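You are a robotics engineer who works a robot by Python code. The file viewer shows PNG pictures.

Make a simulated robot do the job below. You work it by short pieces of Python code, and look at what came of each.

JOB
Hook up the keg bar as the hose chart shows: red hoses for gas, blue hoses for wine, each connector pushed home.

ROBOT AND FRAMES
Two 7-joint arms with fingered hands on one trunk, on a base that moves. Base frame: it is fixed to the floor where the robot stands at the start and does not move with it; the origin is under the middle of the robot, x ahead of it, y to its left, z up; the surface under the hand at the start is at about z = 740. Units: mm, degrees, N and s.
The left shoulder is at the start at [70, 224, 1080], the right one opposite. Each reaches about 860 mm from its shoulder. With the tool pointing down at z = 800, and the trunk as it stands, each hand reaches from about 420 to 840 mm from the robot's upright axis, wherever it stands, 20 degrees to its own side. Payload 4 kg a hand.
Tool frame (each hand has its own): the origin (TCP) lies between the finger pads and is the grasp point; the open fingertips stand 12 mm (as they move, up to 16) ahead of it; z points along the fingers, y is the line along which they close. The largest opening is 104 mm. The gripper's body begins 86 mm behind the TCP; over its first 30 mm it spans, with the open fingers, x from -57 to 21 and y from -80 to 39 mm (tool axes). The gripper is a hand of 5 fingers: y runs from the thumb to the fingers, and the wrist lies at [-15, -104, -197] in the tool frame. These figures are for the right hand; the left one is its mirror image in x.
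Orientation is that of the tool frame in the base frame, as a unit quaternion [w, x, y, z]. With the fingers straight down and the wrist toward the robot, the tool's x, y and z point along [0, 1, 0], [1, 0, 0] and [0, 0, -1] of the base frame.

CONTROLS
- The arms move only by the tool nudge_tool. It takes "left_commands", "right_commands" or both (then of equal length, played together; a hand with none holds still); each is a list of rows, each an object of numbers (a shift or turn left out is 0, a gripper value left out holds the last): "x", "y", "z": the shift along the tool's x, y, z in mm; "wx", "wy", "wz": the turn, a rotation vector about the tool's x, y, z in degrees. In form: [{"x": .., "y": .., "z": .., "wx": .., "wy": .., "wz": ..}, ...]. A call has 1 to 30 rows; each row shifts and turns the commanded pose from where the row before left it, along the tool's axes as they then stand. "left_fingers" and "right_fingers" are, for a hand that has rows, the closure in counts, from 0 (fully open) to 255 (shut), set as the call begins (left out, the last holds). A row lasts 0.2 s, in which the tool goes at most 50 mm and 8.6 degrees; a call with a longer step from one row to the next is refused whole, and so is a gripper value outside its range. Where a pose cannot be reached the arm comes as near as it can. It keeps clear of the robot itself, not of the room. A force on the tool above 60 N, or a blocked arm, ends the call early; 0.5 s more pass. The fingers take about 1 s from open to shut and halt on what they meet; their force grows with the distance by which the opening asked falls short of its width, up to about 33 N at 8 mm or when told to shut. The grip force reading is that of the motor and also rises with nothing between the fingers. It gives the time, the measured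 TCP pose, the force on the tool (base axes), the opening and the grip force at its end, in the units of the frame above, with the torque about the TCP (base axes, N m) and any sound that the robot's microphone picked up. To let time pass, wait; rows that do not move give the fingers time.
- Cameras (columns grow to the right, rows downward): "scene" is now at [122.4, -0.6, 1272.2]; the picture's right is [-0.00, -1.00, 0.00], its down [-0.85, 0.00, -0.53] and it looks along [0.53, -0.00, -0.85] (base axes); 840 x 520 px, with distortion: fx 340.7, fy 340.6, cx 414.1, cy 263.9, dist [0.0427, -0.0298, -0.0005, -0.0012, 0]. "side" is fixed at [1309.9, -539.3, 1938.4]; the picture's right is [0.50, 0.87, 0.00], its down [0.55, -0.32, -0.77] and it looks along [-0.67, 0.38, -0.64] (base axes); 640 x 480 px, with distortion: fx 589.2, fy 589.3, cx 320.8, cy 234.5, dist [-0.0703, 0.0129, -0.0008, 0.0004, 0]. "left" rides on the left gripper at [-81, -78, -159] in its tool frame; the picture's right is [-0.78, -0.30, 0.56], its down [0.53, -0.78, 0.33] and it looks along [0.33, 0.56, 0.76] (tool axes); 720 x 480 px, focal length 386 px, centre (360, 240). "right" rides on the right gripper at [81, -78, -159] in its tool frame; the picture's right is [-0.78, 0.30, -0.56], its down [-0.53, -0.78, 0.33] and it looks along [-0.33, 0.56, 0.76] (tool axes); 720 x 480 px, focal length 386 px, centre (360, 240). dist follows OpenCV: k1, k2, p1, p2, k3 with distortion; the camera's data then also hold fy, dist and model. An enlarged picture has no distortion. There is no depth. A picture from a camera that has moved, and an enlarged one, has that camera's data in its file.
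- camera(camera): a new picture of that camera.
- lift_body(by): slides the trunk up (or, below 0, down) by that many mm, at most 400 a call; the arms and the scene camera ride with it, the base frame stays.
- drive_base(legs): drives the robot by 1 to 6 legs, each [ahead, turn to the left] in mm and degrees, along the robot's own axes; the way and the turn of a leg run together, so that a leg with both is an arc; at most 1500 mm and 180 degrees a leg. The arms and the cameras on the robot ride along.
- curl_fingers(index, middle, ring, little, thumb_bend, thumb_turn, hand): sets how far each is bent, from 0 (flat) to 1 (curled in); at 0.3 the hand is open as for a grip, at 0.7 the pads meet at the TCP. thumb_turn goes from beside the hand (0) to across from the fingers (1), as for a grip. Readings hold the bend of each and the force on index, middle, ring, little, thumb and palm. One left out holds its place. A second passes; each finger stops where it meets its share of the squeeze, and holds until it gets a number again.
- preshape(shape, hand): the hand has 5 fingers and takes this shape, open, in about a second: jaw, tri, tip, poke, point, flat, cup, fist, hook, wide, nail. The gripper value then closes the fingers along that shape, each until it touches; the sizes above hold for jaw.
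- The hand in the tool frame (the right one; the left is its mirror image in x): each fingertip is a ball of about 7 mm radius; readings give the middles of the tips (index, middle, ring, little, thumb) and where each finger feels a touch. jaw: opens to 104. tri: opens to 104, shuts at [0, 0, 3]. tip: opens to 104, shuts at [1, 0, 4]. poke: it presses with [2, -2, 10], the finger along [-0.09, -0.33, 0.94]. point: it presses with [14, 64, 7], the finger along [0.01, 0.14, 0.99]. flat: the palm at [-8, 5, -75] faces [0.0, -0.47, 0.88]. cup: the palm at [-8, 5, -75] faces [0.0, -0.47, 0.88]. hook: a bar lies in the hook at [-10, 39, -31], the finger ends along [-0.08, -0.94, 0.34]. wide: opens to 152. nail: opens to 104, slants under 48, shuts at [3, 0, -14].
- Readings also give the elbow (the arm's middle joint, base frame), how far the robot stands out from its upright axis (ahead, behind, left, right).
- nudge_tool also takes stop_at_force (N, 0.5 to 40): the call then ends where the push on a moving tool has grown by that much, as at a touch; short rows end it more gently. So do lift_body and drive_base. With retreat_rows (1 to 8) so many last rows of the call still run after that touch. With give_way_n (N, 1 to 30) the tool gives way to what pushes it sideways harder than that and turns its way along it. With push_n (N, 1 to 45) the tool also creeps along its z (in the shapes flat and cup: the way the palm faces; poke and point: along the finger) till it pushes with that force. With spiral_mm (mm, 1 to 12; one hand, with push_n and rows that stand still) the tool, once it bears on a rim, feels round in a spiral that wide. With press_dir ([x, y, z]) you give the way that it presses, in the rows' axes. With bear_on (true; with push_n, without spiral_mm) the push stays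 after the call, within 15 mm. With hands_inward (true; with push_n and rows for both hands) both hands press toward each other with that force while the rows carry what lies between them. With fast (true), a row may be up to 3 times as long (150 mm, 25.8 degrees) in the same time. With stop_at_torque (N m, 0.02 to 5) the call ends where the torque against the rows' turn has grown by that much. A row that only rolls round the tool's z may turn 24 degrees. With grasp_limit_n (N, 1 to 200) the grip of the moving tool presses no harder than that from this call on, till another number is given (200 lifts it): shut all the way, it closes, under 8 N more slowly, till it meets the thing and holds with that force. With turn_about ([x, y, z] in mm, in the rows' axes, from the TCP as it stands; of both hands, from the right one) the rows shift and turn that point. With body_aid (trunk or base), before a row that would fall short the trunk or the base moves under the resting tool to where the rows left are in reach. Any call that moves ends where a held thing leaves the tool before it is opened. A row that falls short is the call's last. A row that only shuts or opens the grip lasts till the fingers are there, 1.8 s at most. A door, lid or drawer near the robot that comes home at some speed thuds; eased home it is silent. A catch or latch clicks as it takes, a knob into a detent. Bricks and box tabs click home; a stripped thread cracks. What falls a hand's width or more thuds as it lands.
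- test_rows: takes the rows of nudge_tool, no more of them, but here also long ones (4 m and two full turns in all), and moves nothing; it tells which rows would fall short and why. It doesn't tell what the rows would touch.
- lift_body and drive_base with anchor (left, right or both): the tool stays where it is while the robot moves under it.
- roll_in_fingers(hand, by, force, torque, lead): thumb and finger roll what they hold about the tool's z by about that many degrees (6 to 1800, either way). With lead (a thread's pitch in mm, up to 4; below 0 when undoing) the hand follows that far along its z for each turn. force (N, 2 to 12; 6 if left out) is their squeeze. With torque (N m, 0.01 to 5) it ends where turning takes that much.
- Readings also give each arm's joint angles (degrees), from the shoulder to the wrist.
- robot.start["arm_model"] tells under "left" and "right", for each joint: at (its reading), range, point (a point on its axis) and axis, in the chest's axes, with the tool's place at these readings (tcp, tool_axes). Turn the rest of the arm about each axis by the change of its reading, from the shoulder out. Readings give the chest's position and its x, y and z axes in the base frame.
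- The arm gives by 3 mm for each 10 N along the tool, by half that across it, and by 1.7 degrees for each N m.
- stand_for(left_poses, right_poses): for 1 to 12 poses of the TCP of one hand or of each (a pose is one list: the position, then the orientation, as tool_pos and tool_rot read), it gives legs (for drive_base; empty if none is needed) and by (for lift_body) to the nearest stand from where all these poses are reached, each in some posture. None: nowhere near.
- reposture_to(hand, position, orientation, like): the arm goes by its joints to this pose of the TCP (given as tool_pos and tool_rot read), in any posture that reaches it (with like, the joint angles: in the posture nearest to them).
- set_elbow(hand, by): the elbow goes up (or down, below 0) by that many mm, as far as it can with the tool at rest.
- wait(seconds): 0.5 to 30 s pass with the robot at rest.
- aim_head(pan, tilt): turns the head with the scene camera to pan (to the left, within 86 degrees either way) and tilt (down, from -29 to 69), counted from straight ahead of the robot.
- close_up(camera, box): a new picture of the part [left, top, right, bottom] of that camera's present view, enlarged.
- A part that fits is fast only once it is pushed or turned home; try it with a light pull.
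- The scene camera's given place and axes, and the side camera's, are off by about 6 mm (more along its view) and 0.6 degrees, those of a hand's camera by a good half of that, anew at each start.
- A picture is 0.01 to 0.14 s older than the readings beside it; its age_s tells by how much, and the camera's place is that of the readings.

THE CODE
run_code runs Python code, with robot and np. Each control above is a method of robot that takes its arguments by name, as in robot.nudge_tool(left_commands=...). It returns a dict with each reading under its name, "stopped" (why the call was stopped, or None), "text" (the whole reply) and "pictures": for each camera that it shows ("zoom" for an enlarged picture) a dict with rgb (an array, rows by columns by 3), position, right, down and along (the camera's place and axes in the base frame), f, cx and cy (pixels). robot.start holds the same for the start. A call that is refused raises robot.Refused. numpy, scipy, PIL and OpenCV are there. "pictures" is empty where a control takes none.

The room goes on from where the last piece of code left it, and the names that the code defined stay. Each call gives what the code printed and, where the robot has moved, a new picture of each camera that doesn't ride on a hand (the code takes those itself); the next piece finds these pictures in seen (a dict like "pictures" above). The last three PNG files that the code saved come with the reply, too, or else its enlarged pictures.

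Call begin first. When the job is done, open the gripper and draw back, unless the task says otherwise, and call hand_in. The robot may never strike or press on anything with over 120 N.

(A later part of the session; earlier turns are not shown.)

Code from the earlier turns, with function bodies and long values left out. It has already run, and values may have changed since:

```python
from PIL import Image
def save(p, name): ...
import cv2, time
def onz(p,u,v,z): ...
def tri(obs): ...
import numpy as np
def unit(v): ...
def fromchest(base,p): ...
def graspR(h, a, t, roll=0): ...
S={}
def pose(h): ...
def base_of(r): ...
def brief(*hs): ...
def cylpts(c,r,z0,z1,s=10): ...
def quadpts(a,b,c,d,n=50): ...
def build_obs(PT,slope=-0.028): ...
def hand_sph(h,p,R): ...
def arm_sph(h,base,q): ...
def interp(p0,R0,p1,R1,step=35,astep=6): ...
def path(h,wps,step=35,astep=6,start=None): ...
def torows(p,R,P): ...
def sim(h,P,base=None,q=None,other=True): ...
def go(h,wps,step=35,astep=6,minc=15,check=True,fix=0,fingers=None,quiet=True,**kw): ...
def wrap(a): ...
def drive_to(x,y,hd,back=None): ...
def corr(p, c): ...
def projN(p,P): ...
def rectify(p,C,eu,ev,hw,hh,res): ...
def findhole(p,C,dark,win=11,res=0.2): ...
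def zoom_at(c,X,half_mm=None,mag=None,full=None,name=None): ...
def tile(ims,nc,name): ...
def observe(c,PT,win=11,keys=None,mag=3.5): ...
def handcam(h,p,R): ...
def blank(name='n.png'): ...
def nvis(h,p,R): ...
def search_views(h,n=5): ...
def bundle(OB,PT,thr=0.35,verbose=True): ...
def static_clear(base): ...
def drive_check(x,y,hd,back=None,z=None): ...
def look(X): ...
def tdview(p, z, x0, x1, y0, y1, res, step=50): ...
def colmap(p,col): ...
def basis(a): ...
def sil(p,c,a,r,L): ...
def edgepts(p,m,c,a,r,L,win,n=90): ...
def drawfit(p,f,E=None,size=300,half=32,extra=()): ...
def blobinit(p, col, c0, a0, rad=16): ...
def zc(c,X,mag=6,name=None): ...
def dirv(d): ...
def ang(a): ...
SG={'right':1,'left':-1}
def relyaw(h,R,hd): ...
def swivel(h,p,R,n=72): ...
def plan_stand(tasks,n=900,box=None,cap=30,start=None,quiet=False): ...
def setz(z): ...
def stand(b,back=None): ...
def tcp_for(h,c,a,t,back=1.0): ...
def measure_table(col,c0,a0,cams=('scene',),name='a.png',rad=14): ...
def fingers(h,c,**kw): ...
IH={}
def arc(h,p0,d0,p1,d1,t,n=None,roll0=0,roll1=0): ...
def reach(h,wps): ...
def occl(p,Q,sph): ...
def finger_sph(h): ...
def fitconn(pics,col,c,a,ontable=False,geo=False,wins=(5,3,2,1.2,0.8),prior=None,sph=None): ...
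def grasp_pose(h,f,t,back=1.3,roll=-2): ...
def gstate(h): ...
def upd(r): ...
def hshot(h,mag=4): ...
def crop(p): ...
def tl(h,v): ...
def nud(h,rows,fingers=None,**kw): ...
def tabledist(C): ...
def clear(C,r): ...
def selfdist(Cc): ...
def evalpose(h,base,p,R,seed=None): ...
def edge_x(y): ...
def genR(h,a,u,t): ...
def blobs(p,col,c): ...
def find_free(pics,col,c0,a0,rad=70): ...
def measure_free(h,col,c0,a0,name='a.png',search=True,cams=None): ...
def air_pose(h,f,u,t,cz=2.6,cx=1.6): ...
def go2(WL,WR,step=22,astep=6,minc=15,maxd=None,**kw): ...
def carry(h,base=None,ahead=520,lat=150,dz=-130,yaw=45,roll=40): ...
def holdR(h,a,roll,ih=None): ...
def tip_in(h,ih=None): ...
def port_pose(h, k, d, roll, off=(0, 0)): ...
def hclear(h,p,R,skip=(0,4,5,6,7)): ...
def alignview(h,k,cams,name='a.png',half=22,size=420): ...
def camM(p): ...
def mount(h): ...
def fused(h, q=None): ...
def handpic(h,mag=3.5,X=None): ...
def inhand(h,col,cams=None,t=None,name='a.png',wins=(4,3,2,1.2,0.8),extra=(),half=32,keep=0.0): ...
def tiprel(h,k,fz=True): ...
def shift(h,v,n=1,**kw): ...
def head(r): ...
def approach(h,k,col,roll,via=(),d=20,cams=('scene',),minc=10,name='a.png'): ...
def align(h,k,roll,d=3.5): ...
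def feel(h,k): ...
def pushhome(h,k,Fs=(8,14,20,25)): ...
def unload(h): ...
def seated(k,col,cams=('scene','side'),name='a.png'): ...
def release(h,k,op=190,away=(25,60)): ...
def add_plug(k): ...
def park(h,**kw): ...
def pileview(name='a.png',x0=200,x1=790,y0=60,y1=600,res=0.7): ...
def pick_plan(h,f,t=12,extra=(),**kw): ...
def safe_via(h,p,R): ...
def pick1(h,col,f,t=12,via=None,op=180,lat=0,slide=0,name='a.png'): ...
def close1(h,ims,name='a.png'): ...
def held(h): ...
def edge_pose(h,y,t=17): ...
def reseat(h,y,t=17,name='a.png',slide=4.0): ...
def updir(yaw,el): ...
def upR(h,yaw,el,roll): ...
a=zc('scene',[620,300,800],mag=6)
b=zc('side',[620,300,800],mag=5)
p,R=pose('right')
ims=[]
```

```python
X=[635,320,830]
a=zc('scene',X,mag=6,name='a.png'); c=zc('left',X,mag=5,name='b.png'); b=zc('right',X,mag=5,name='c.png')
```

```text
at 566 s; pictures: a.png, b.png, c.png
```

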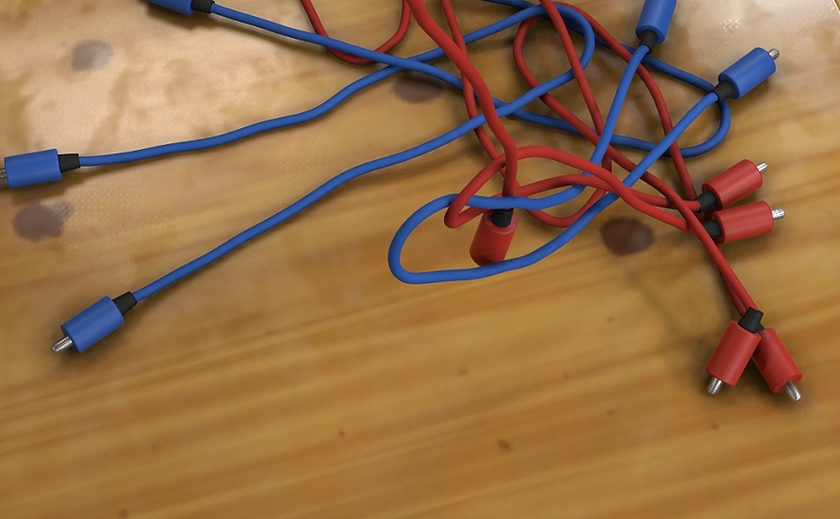

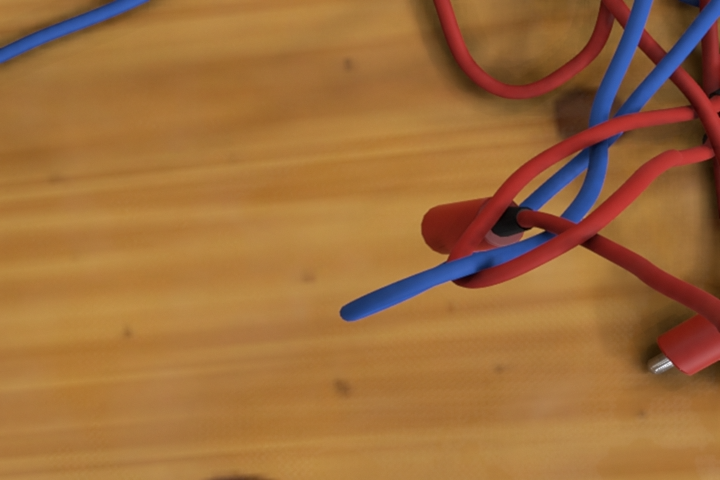

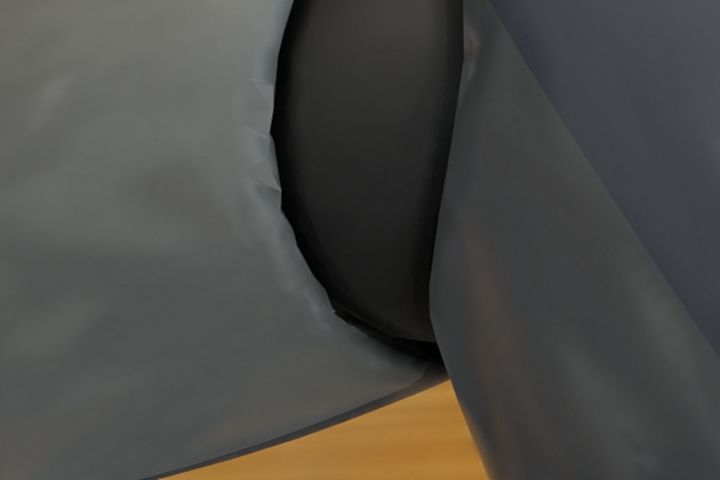

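```python
p,R=pose('right')
go('right',[([520,290,1240],R)],step=10,stop_at_force=4); gstate('right')
X=[620,320,810]; a=zc('scene',X,mag=5); c=zc('left',X,mag=4)
tile([np.asarray(a['rgb'])[20:500,100:740],np.asarray(c['rgb'])[:,40:680]],2,'a.png')
```

```text
gap 9.5 F [9.2, 6.8, 0.0, 0.0, 16.0, 0.0] d [[-0.8, -3.2, -0.3], [0.1, -3.8, -1.2], [2.2, 5.2, -0.3]] touch [[8.2, 5.4, 3.7], [-9.3, 6.2, 1.4], [-0.4, -9.0, 2.3]]
at 574 s; pictures: scene, side, a.png
```

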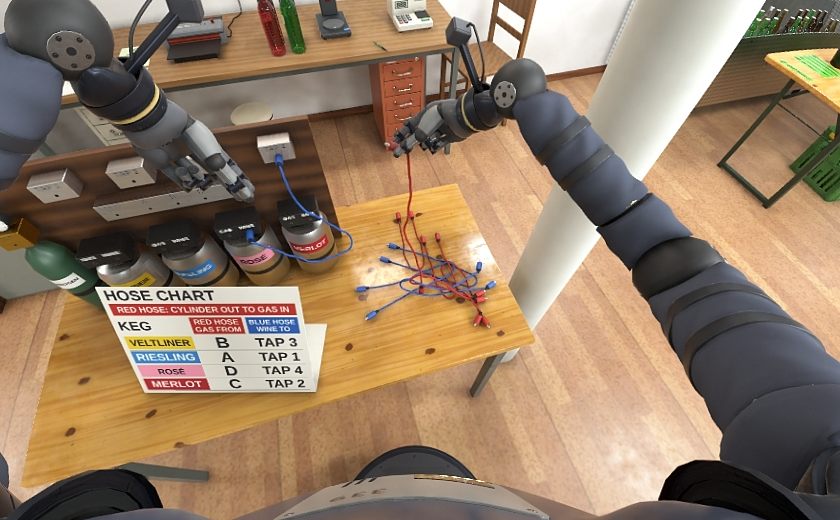

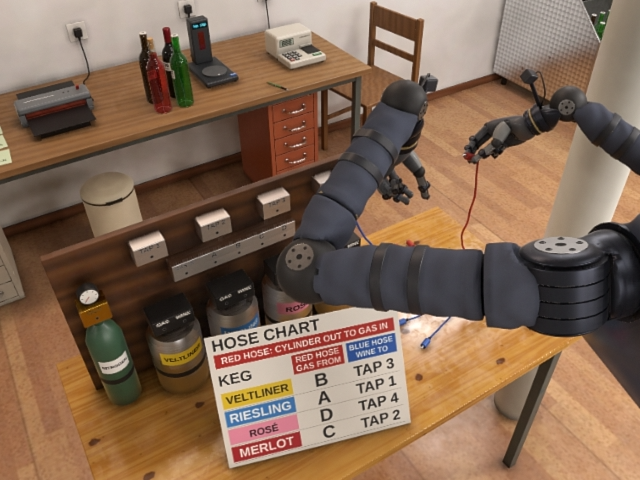

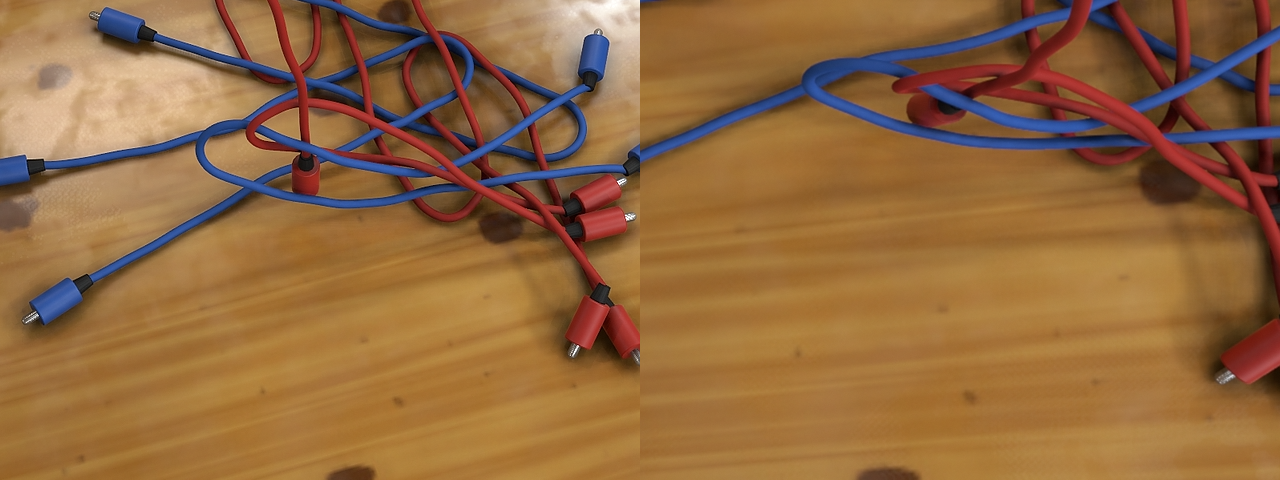

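```python
p,R=pose('right')
go('right',[([585,320,1175],R)],step=8); gstate('right')
X=[600,320,750]; a=zc('scene',X,mag=4); Image.fromarray(tdview(a,746,470,740,170,590,0.5)).save('a.png'); zc('left',X,mag=3,name='b.png')
```

```text
gap 10.2 F [7.7, 4.5, 0.0, 0.1, 11.7, 0.0] d [[0.1, -5.7, -0.4], [0.8, -2.9, -1.3], [1.2, 4.6, -1.8]] touch [[7.7, 6.0, 3.1], [-6.6, 7.2, 1.0], [1.7, -9.3, 1.8]]
at 577 s; pictures: scene, side, a.png, b.png
```

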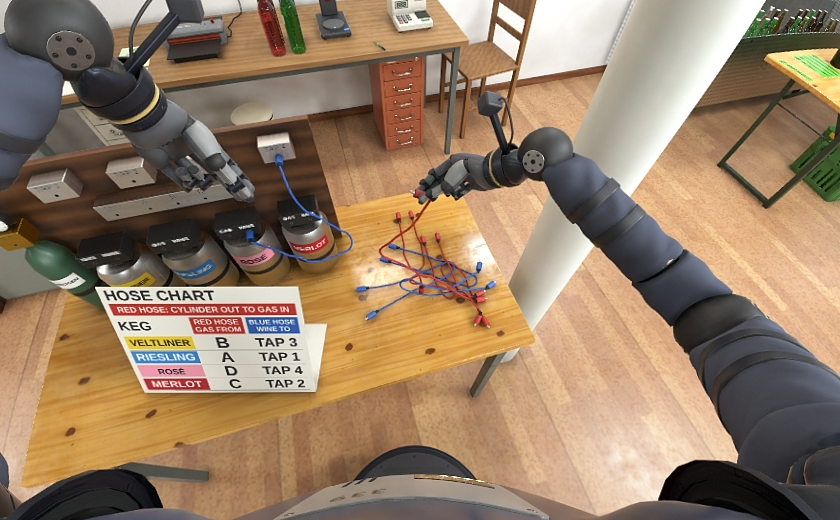

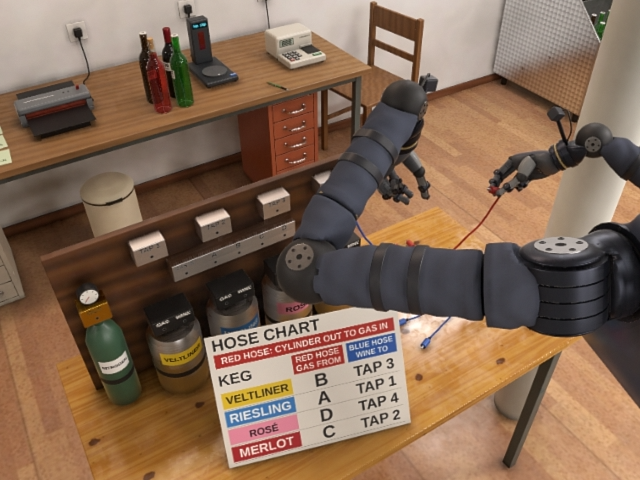

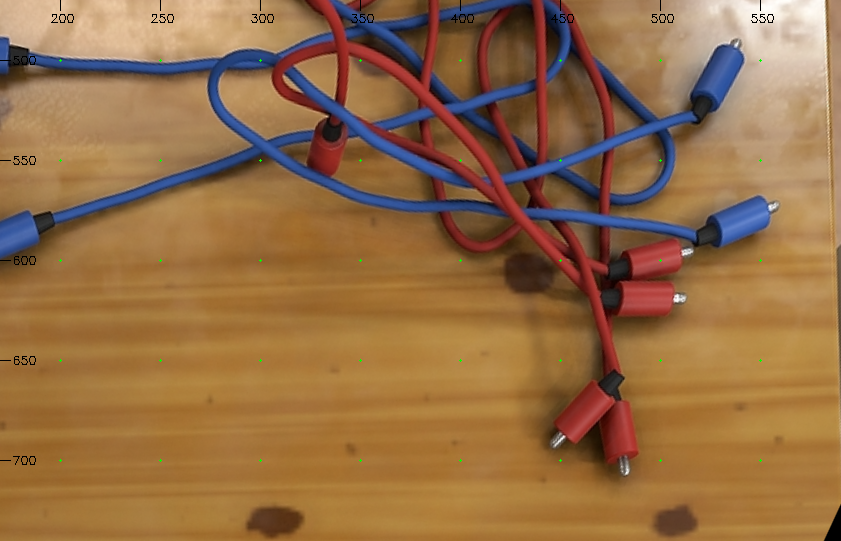

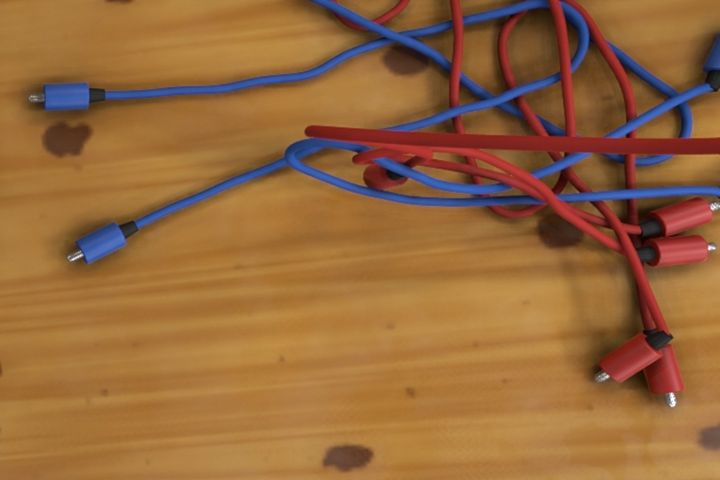

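```python
pl=zc('left',X,mag=3); ps=a
def tv(x,y): return projN(ps,[x,y,746])
for nm,(x,y),uv in (('conn',(545,333),(382,178)),('blue end',(515,276),(288,157)),('red end',(510,308),(356,160)),('blue low strand',(571,360),None)):
    if uv: print(nm,tri([(ps,*tv(x,y)),(pl,*uv)]))
brief('left','right')
```

```text
conn (array([565.73, 325.37, 782.44]), [1.9275776788625394, 1.9275776788623962])
blue end (array([551.29, 268.76, 807.89]), [1.4111045742895025, 1.4111045742895538])
red end (array([557.54, 296.42, 827.  ]), [0.9570603676007067, 0.957060367600609])
t 576.5 stopped None base [1140.9  159.2  166.3 1434.6]
  left [627.0, 48.4, 1289.8] [-0.284, 0.81, -0.512, 0.045] F [1.0, 0.1, -0.3] gap 27.9 grip 0.2 q [66.0, 57.0, -46.0, 115.0, 80.0, -104.0, 93.0]
  right [585.5, 319.7, 1177.0] [-0.249, -0.493, 0.738, -0.388] F [0.7, 0.6, -0.2] gap 10.2 grip 14.0 q [44.0, 30.0, -44.0, 94.0, 65.0, -60.0, 66.0]
at 577 s; pictures: 792_zoom.png
```

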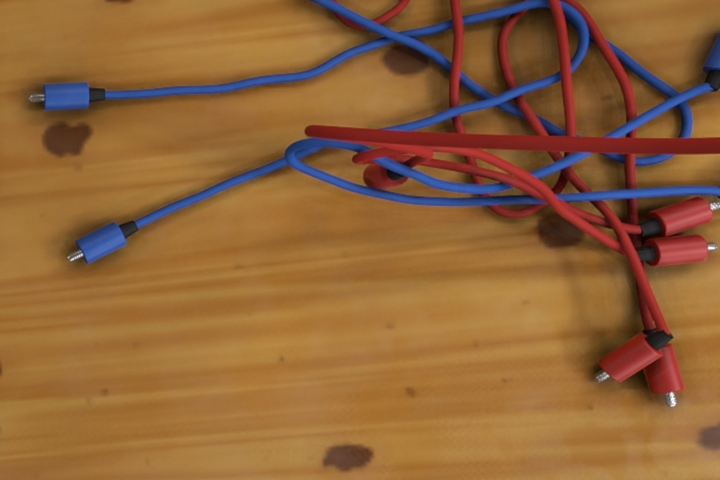

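```python
p,R=pose('right')
go('right',[([600,300,1080],R)],step=8); gstate('right'); upd(robot.wait(seconds=2))
X=[580,320,770]; a=zc('scene',X,mag=4); c=zc('left',X,mag=3)
tile([np.asarray(a['rgb'])[20:500,100:740],np.asarray(c['rgb'])[:,40:680]],2,'a.png')
```

```text
gap 9.9 F [7.5, 4.1, 0.0, 0.0, 11.6, 0.0] d [[-1.2, -5.5, 1.2], [0.7, -3.0, -1.2], [-1.1, 4.8, -0.8]] touch [[6.4, 6.2, 4.7], [-8.4, 6.4, 1.2], [-0.6, -9.1, 2.8]]
at 583 s; pictures: scene, side, a.png
```

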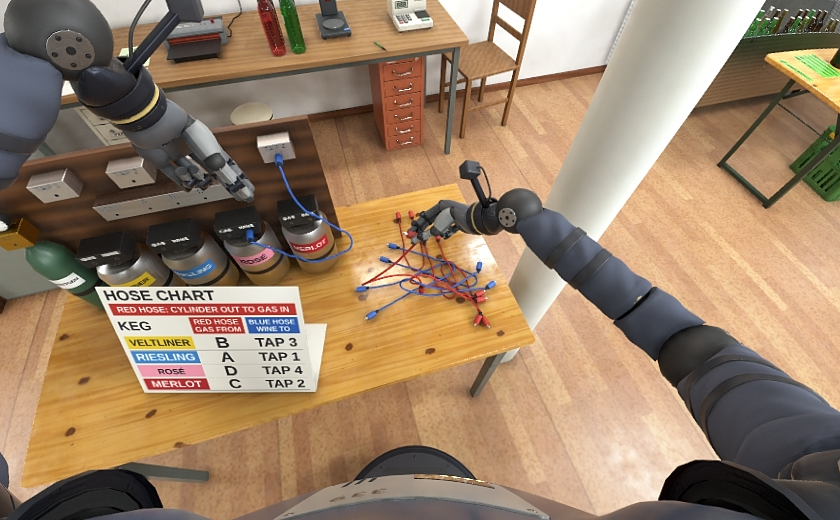

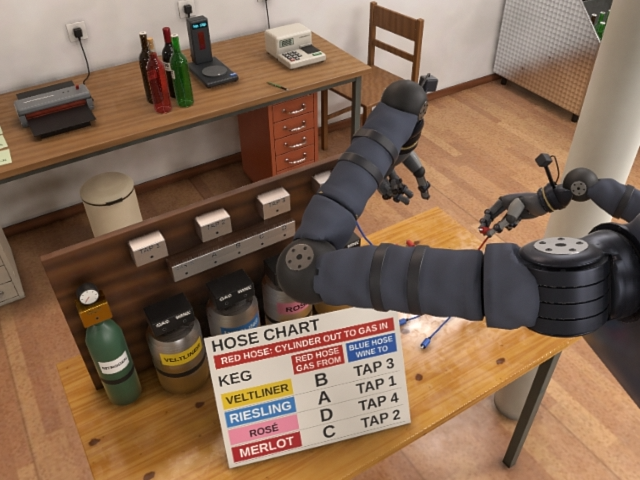

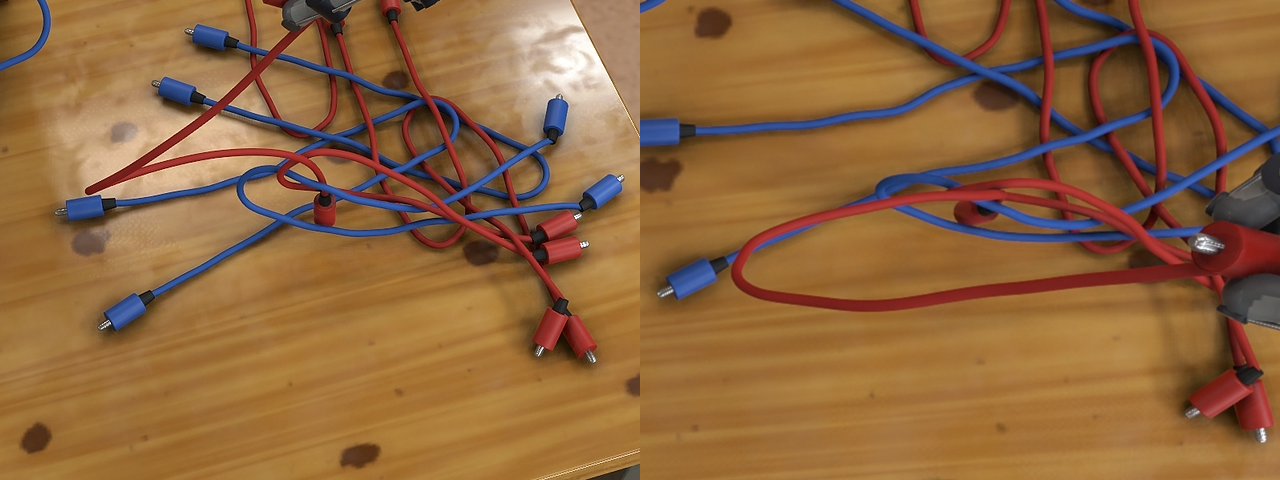

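```python
p,R=pose('right'); go('right',[([570,370,1195],R)],step=10)
r=upd(robot.lift_body(by=-150,anchor='right')); print(r['stopped']); gstate('right')
fingers('left',215)
hd=base_of(S)[2]; RL=graspR('left',dirv(hd-60),10,-10); pL=np.array([556,272,850.])
print(evalpose('left',base_of(S),pL,RL),evalpose('left',base_of(S),pL-[0,0,95],RL))
go('left',[([600,190,1050],RL),(pL,RL)],quiet=False,step=25)
X=[570,310,780]; a=zc('scene',X,mag=4); c=zc('left',X,mag=1.5)
tile([np.asarray(a['rgb'])[20:500,100:740],np.asarray(c['rgb'])[:,40:680]],2,'a.png')
```

```text
None
   gap 9.4 F [7.3, 4.7, 0.0, 0.1, 11.6, 0.0] d [[1.3, -2.9, 0.6], [0.6, -4.6, -1.8], [1.0, 5.2, 0.0]] touch [[9.0, 7.2, 4.2], [-7.4, 5.9, 1.4], [1.1, -9.5, 2.5]]
(26.852135372501614, array([ 62.62,  15.85, -90.17,  75.86,  36.7 , -71.55, 105.23])) (20.51705403976954, array([ 53.98,   9.52, -90.7 ,  58.95,  30.42, -59.79, 103.87]))
sim left {'err': 0.0, 'jm': 16, 'q': array([ 51.,  14., -72.,  76.,  25., -78.,  95.]), 'bar': (160, 17), 'chart': (70, 37), 'pillar': (300, 24), 'plugs': (196, 14), 'table': (95, 5), 'other': (52, 24)}
at 594 s; pictures: scene, side, a.png
```

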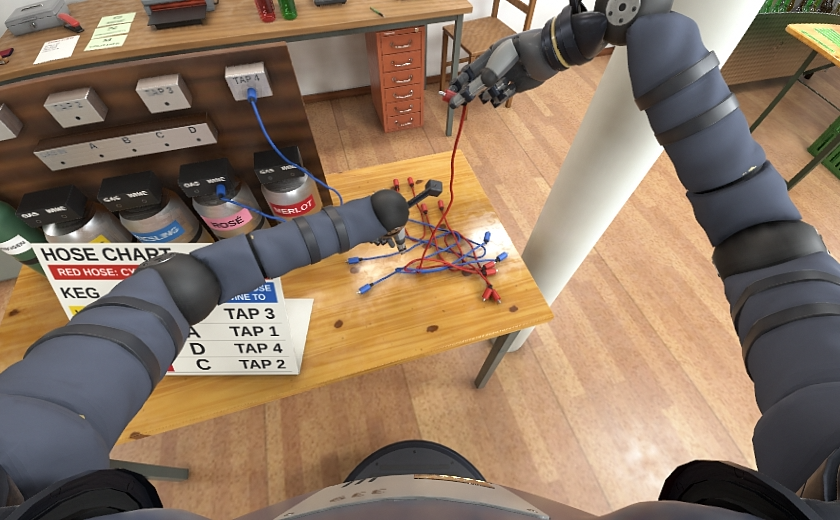

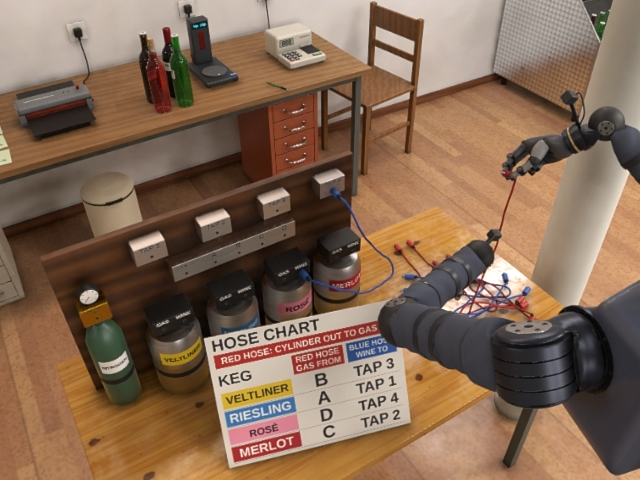

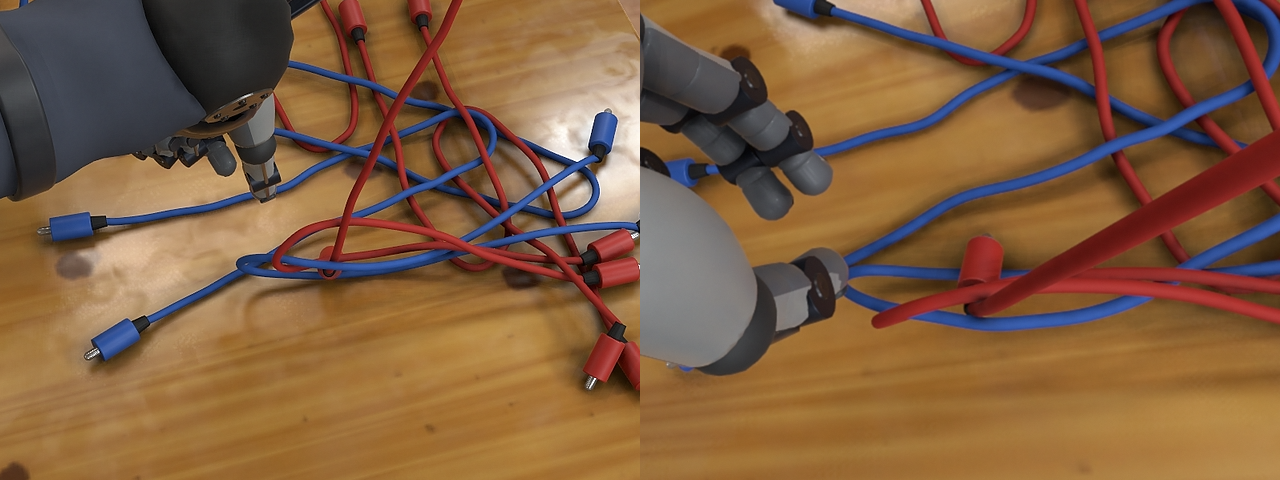

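```python
ims=[]
for P_ in ([630,370,1215],[660,370,1245]):
    go('right',[(P_,pose('right')[1])],step=7,stop_at_force=4); gstate('right')
    X=[590,315,780]; a=zc('scene',X,mag=5); c=zc('left',X,mag=1.8)
    ims+=[np.asarray(a['rgb'])[60:460,100:740],np.asarray(c['rgb'])[40:440,40:680]]
tile(ims,2,'a.png')
```

```text
gap 9.5 F [7.6, 4.9, 0.1, 0.0, 12.3, 0.0] d [[-1.1, -4.0, -0.3], [0.3, -4.9, -2.0], [1.3, 4.8, 0.3]] touch [[7.6, 6.8, 3.9], [-7.7, 5.6, 1.2], [1.1, -8.1, 2.2]]
   gap 9.2 F [9.9, 6.7, 0.0, 0.0, 16.6, 0.1] d [[-0.2, -5.4, -1.0], [1.0, -4.1, -2.5], [1.7, 5.1, 0.6]] touch [[8.0, 5.5, 3.5], [-8.0, 5.1, 1.0], [1.5, -7.8, 2.5]]
at 601 s; pictures: scene, side, a.png
```

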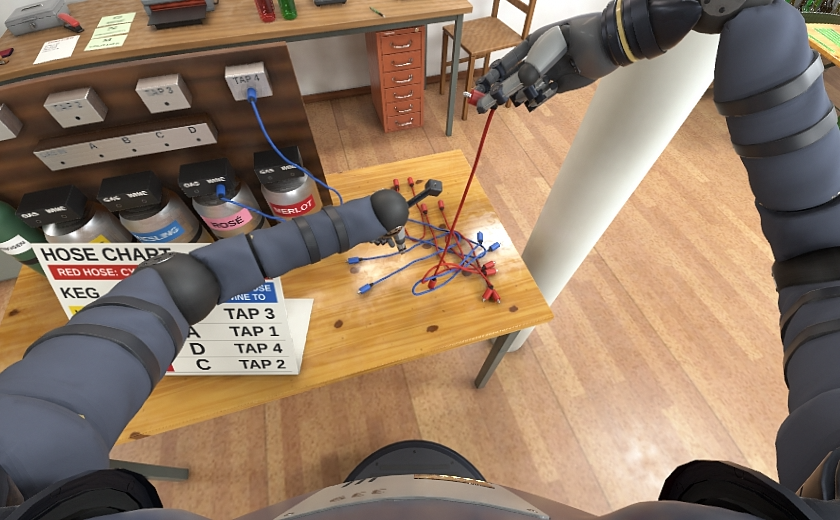

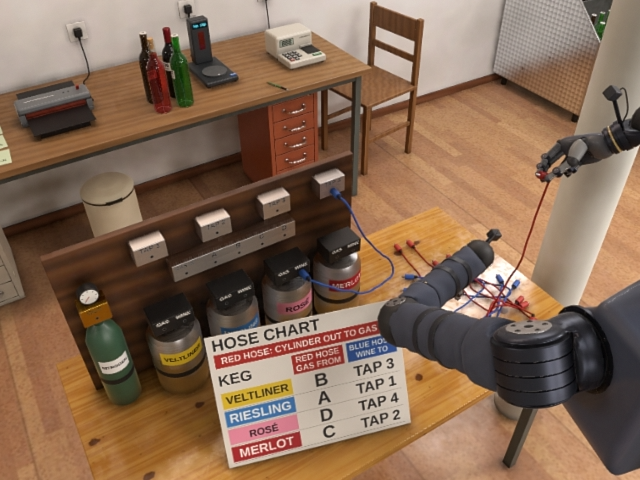

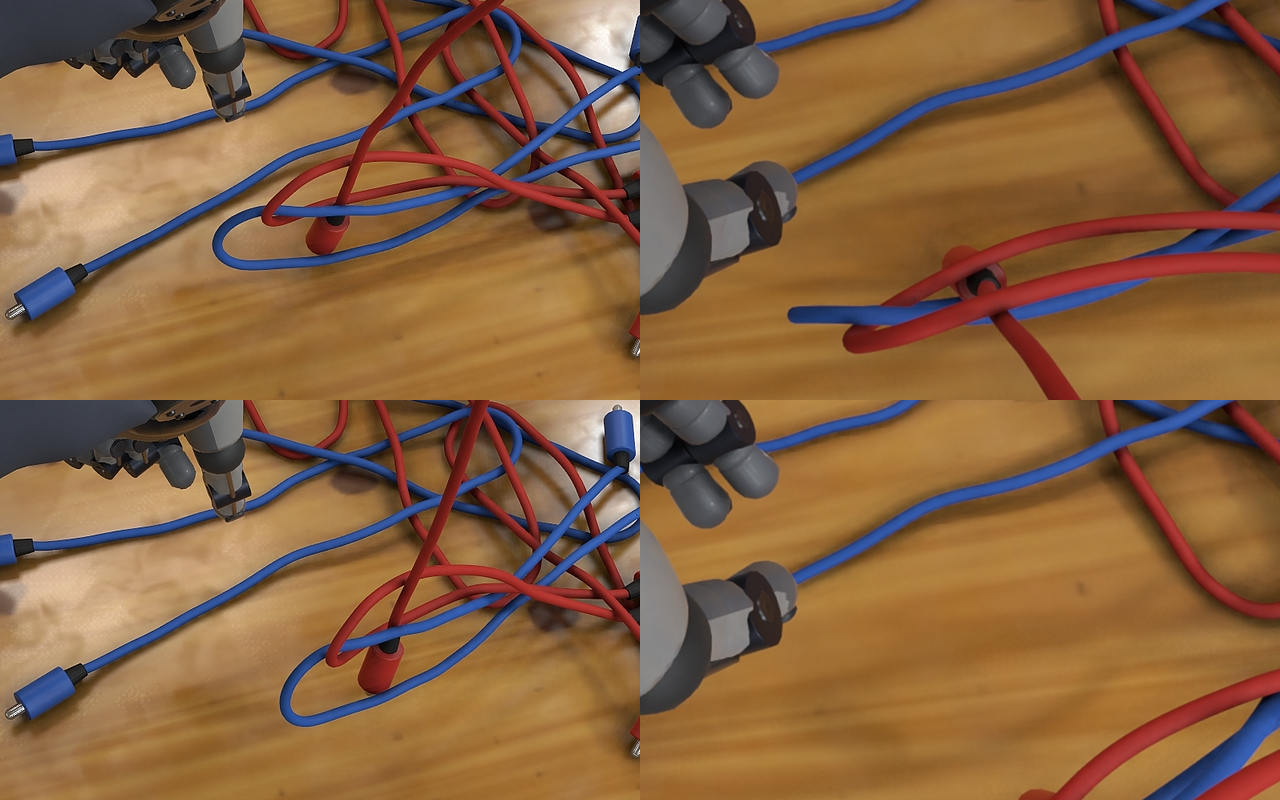

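```python
hd=base_of(S)[2]; RL=graspR('left',dirv(75),22,0)
go('left',[([625,255,880],RL)],step=20,quiet=False)
X=[630,310,790]; a=zc('scene',X,mag=6,name='a.png'); c=zc('left',X,mag=2,name='b.png')
```

```text
sim left {'err': 0.0, 'jm': 41, 'q': array([ 36.,  31., -62., 103.,  21., -58.,  71.]), 'bar': (164, 17), 'chart': (70, 38), 'pillar': (319, 24), 'plugs': (284, 37), 'table': (100, 5), 'other': (151, 24)}
at 603 s; pictures: scene, side, a.png, b.png
```

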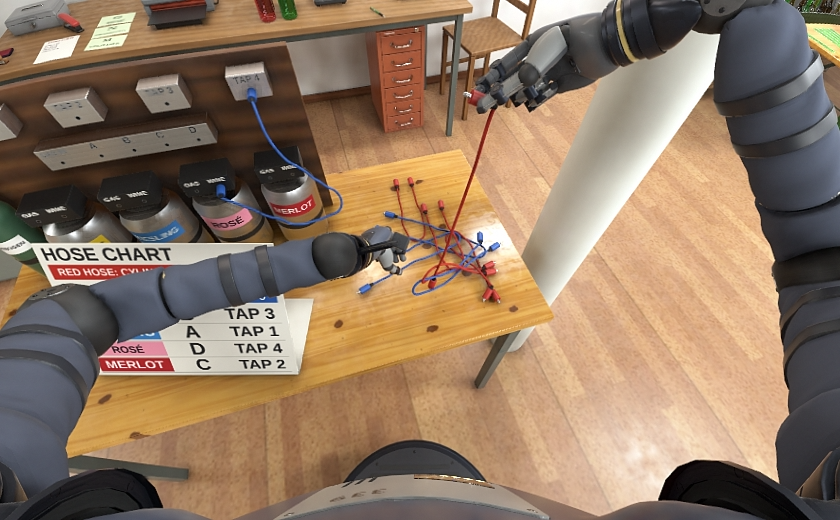

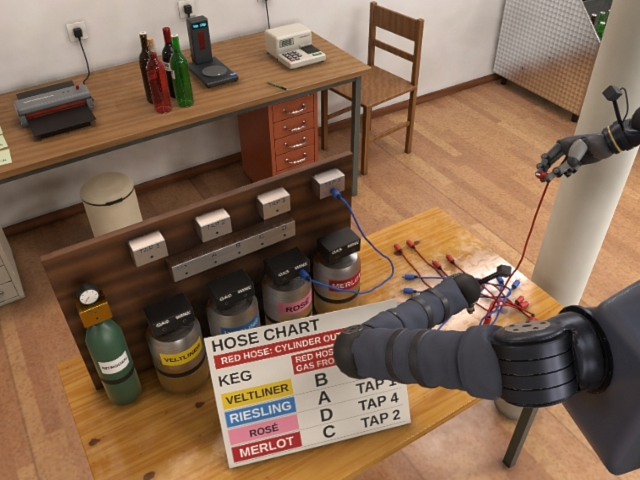

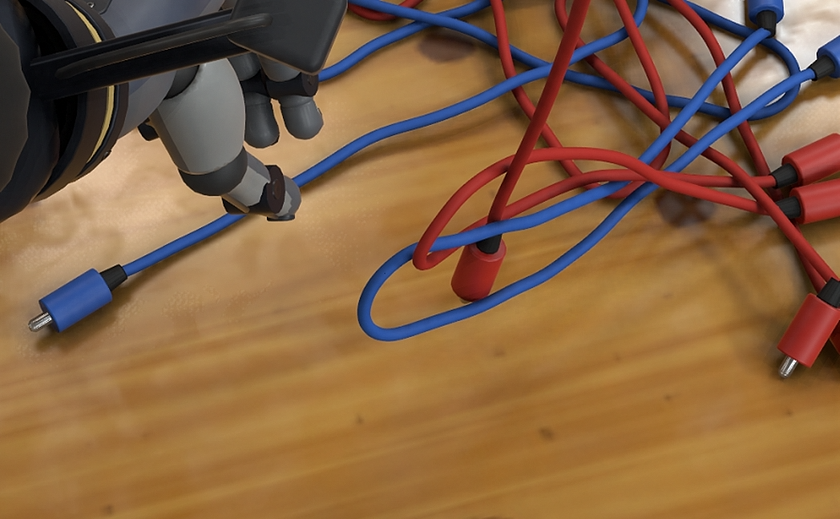

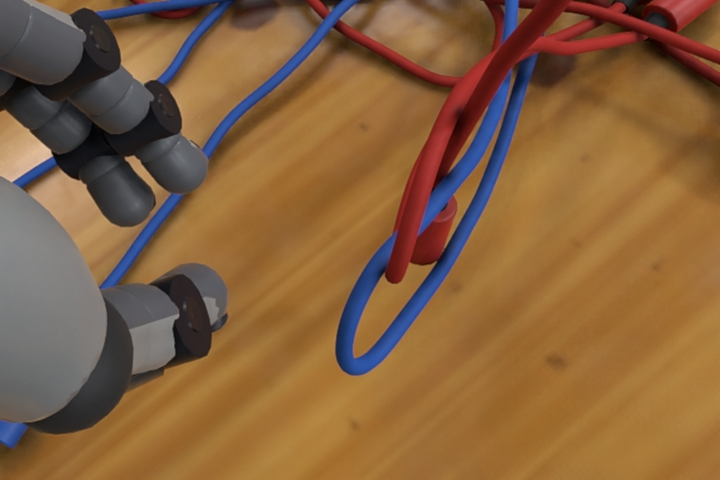

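```python
for nm,u,v in (('red end',(422,264),(396,277)),('blue end',(372,331),(353,369)),('conn',(476,272),(432,235)),('blue at link',(425,246),(392,250)),('red top',(500,168),(440,135))):
    print(nm,tri([(a,*u),(c,*v)]))
```

```text
red end (array([655.2 , 302.47, 830.14]), [1.0462428057353936, 1.0462428057354043])
blue end (array([662.54, 280.87, 802.04]), [1.4663258000282682, 1.4663258000282828])
conn (array([644.07, 328.33, 795.14]), [0.6053142369052674, 0.6053142369051581])
blue at link (array([649.61, 305.56, 833.15]), [0.5520281872318001, 0.5520281872317856])
red top (array([634.74, 336.48, 847.7 ]), [3.3382236602689925, 3.3382236602690853])
at 603 s; pictures: none, as the robot has not moved
```

```python
fingers('left',180)
RL=graspR('left',dirv(116),18,0); pL=np.array([654,300,832.])
go('left',[(pL+[0,-12,50],RL),(pL,RL)],step=12,quiet=False)
r=nud('left',[{}]*8,255,grasp_limit_n=12); gstate('left'); ims=[]
X=[645,320,800]; a=zc('scene',X,mag=5); c=zc('left',X,mag=1.8); ims+=[np.asarray(a['rgb'])[60:460,100:740],np.asarray(c['rgb'])[40:440,40:680]]
r=go('left',[(pL+[3,-5,-62],RL)],step=5,check=False,stop_at_force=5); gstate('left'); gstate('right'); print(S['left_force'],S['right_force'])
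a=zc('scene',X,mag=5); c=zc('left',X,mag=1.8); ims+=[np.asarray(a['rgb'])[60:460,100:740],np.asarray(c['rgb'])[40:440,40:680]]
tile(ims,2,'a.png')
```

```text
sim left {'err': 0.0, 'jm': 21, 'q': array([ 15.,  -2., -47.,  90., -27., -84.,  92.]), 'bar': (203, 17), 'chart': (89, 39), 'pillar': (317, 24), 'plugs': (302, 37), 'table': (79, 5), 'other': (141, 24)}
   gap 0.0 F [0.0, 0.1, 0.0, 0.0, 0.1, 0.1] d [None, None, None] touch [None, None, None]
   gap 0.0 F [0.0, 0.1, 0.0, 0.1, 0.0, 0.0] d [None, None, None] touch [None, None, None]
   gap 9.2 F [9.9, 8.5, 0.0, 0.0, 17.5, 0.0] d [[0.8, -4.9, 0.0], [0.8, -4.3, -1.7], [0.3, 4.5, 0.9]] touch [[7.4, 5.1, 3.9], [-8.4, 5.9, 1.5], [-1.2, -8.3, 2.7]]
[0.0, 0.2, 0.0] [0.7, -0.7, -0.1]
at 614 s; pictures: scene, side, a.png
```

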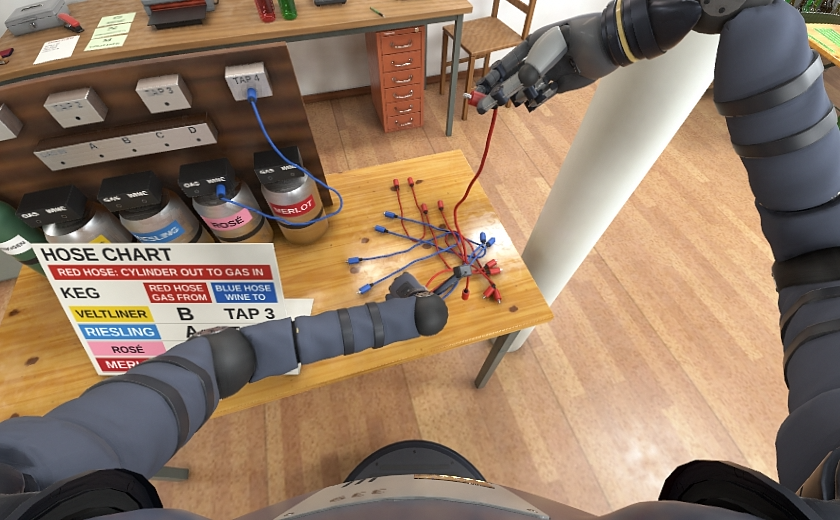

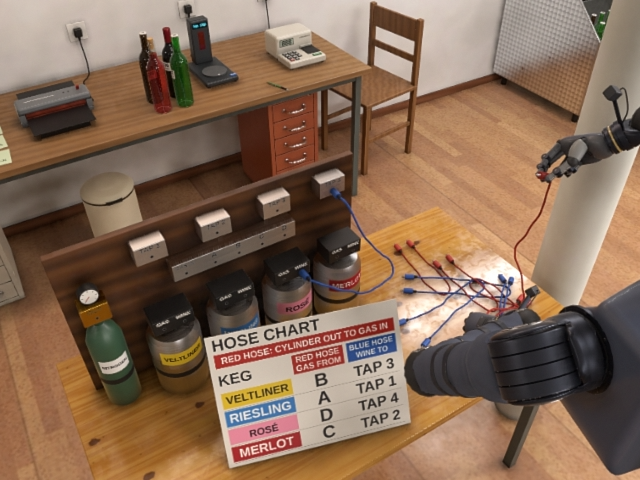

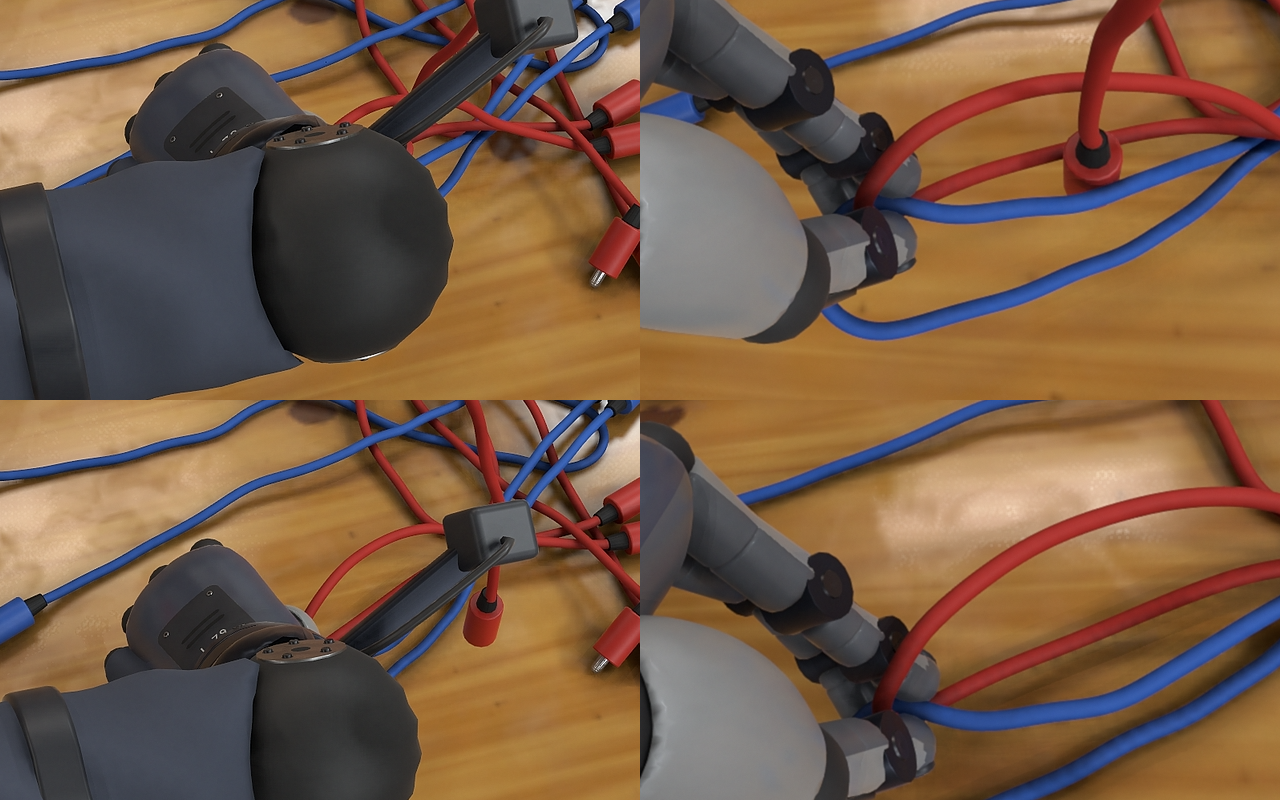

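```python
p,R=pose('right'); go('right',[(p+[0,20,90],R)],step=12); gstate('right')
p,R=pose('left'); go('left',[(p+[0,0,-8],R)],check=False,stop_at_force=3); nud('left',[{}]*3,150)
p,R=pose('left'); go('left',[(p+[0,-15,60],R),([650,180,1000],graspR('left',dirv(95),16,-10))],step=15)
r=upd(robot.lift_body(by=float(1435-S['chest position'][2]))); gstate('right'); brief('left','right')
look([620,350,900]); zc('scene',[600,380,800],mag=2.6,name='a.png')
```

```text
gap 9.2 F [9.6, 7.6, 0.1, 0.0, 17.0, 0.0] d [[-1.0, -3.9, 0.4], [1.4, -4.8, -2.7], [0.9, 4.6, 0.5]] touch [[7.8, 6.3, 4.7], [-7.8, 5.4, 0.5], [-0.6, -8.2, 2.3]]
   gap 10.2 F [7.6, 5.4, 0.0, 0.0, 12.4, 0.0] d [[-0.3, -4.7, 0.2], [1.4, -5.9, -2.9], [1.2, 6.0, 0.6]] touch [[8.2, 6.2, 4.0], [-6.5, 4.6, 0.5], [1.2, -7.8, 2.1]]
t 627.5 stopped None base [1140.5  159.5  166.3 1435.3]
  left [646.9, 181.1, 1148.8] [-0.156, 0.738, -0.655, -0.042] F [0.5, 0.3, 0.3] gap 43.2 grip 0.2 q [54.0, 40.0, -65.0, 122.0, 39.0, -91.0, 95.0]
  right [658.5, 391.0, 1482.9] [-0.248, -0.491, 0.738, -0.39] F [-0.2, 0.7, -0.5] gap 10.2 grip 14.0 q [75.0, 40.0, -32.0, 102.0, 89.0, -91.0, 81.0]
at 629 s; pictures: scene, side, a.png
```

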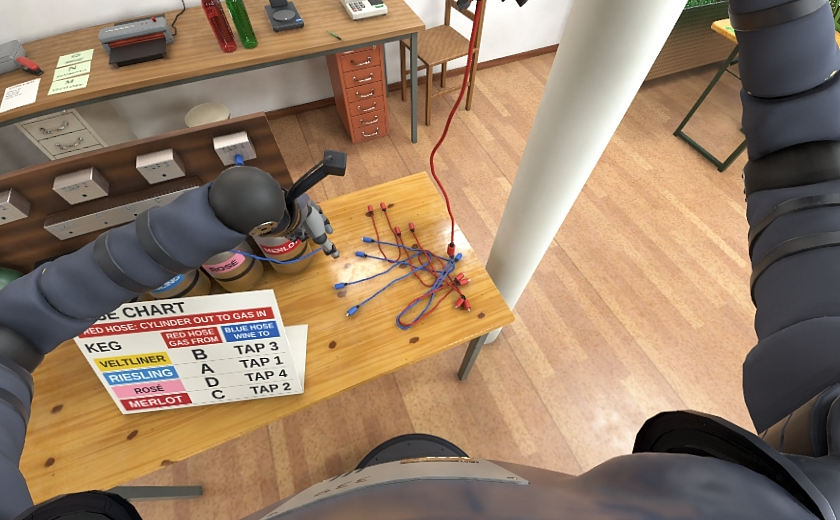

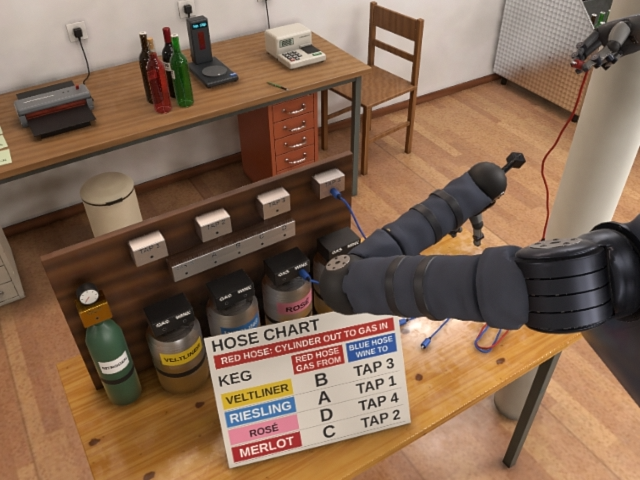

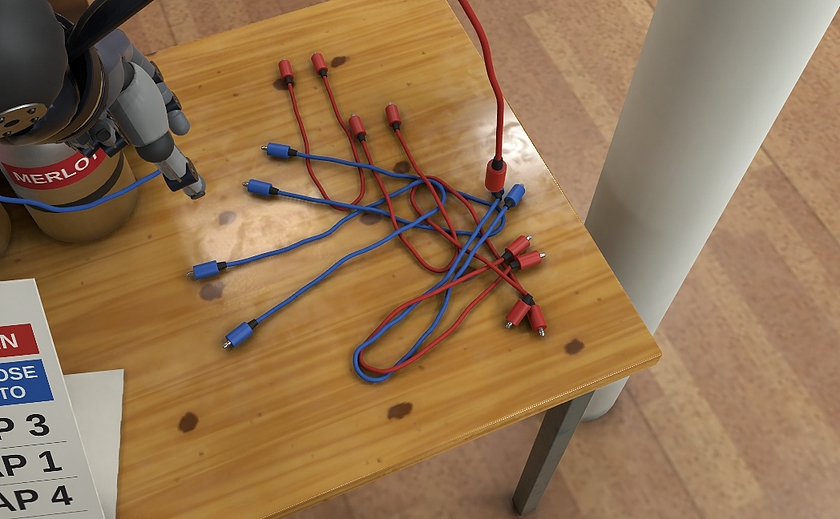

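```python
src=r'''
def other(h): return 'left' if h=='right' else 'right'
def find_hanging(o,col,drop):
    p,R=pose(o); c0=p-R@IH[o][1]*30; c0[2]=p[2]-drop; look(c0); q=zc('scene',c0,mag=3); best=None
    k=q['f']/((c0-q['position'])@q['along']); m=(colmap(q,col)>0.5).astype(np.uint8); n=int(11*k)|1
    m=cv2.morphologyEx(m,cv2.MORPH_OPEN,cv2.getStructuringElement(cv2.MORPH_ELLIPSE,(n,n))); N,lab,stt,cen=cv2.connectedComponentsWithStats(m)
    for i in range(1,N):
        X=onz(q,*cen[i],c0[2]); s=np.linalg.norm(X-c0)-stt[i,4]/k/k*0.15
        if stt[i,4]>200*k*k and (best is None or s<best[0]): best=(s,X)
    print('hanging guess',c0,best); return c0 if best is None else best[1]
def airgrab(h,col,c0,az=15,t=17,via=None,name='a.png',cx=2.2):
    hd=base_of(S)[2]; u=dirv(hd-SG[h]*az); R=genR(h,[0,0,-1],u,t); fingers(h,150)
    if via is None: via=[(c0-u*30+dirv(hd-SG[h]*90)*150+[0,0,130],graspR(h,dirv(hd+SG[h]*70),16,0))]
    go(h,list(via)+[(c0-u*75+[0,0,5],R)],minc=25); upd(robot.wait(seconds=1))
    f=measure_free(h,col,c0,[0,0,-1],name=None); ims=f['ims']
    if min(f['n'])<12: tile(ims,2,name); print('POOR FIT'); return False
    p,R=air_pose(h,f,u,t,cx=cx); S[h+'_tool_pos']=fused(h)[0].tolist(); dn=unit(R[:,2]-f['a']*(R[:,2]@f['a']))
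    go(h,[(p-dn*30,R),(p-dn*14,R)],step=12); upd(robot.wait(seconds=0.5))
    f2=measure_free(h,col,f['c'],f['a'],name=None,search=False); ims+=f2['ims']
    if f2['n'][0]<25 or np.linalg.norm(f2['c']-f['c'])>6: tile(ims,4,name); print('POOR FIT 2'); return False
    f=dict(c=(f['c']+2*f2['c'])/3,a=unit(f['a']+2*f2['a']))
    p,R=air_pose(h,f,u,t,cx=cx); S[h+'_tool_pos']=fused(h)[0].tolist()
    go(h,[(p,R)],step=6); r=nud(h,[{}]*12,255,grasp_limit_n=18); gstate(h)
    ims.append(cv2.resize(crop(hshot(h)),(510,300))[:,105:405]); tile(ims,5,name)
    tt=np.radians(t); IH[h]=(np.array([SG[h]*cx,-SG[h]*1.0,2.6]),np.array([SG[h]*np.cos(tt),0,np.sin(tt)]))
    return held(h)
def to_carry(h,col,name='a.png',lat=140):
    # h holds the lower end, the other hand the upper end
    o=other(h); b=base_of(S); hd=b[2]; sg=SG[h]; ph,po=pose(h)[0],pose(o)[0]; side=dirv(hd-sg*90)
    W={h:[None,(ph+side*90+dirv(hd)*15+[0,0,120],graspR(h,dirv(hd+sg*70),16,0)),carry(h,lat=lat)]}
    mid=carry(o,lat=lat)[0]
    W[o]=[(po*0.5+(mid+[0,0,0])*0.5-side*20,upR(o,75,30,25)),(mid+[0,0,10],upR(o,60,15,35)),carry(o,lat=lat)]
    go2(W['left'],W['right'],minc=25); gstate('left'); gstate('right'); look(fromchest(b,[520,0,-130]))
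    fl=inhand('left',col,name=None); fr=inhand('right',col,name=None); tile(fl['ims']+fr['ims'],4,name)
    return held('left') and held('right')
'''
open('lib9.py','a').write(src); exec(src)
p,R=pose('left'); go('left',[(p+[0,-60,0],R)])
go('right',[([630,300,1470],upR('right',90,45,10))],step=14); upd(robot.wait(seconds=2)); gstate('right')
c0=find_hanging('right','red',455)
print(airgrab('left','red',c0))
```

```text
gap 10.3 F [6.2, 5.7, 0.1, 0.0, 11.8, 0.1] d [[-0.3, -5.2, 0.2], [1.5, -5.0, -2.5], [0.0, 5.1, 0.7]] touch [[9.2, 5.7, 4.7], [-7.9, 5.2, 0.2], [-0.1, -7.8, 2.2]]
hanging guess [ 636.25  322.17 1013.4 ] (np.float64(-7.700495694905289), array([ 612.06,  321.78, 1013.4 ]))
Traceback (most recent call last):
  File "code103", line 42, in <module>
    print(airgrab('left','red',c0))
          ~~~~~~~^^^^^^^^^^^^^^^^^
Exception: free connector not found (np.float64(11.619655652522557), array([ 565.43,  319.52, 1019.47]), 9.736381509163015)
at 645 s; pictures: scene, side, 853_zoom.png, 858_zoom.png, 860_zoom.png
```

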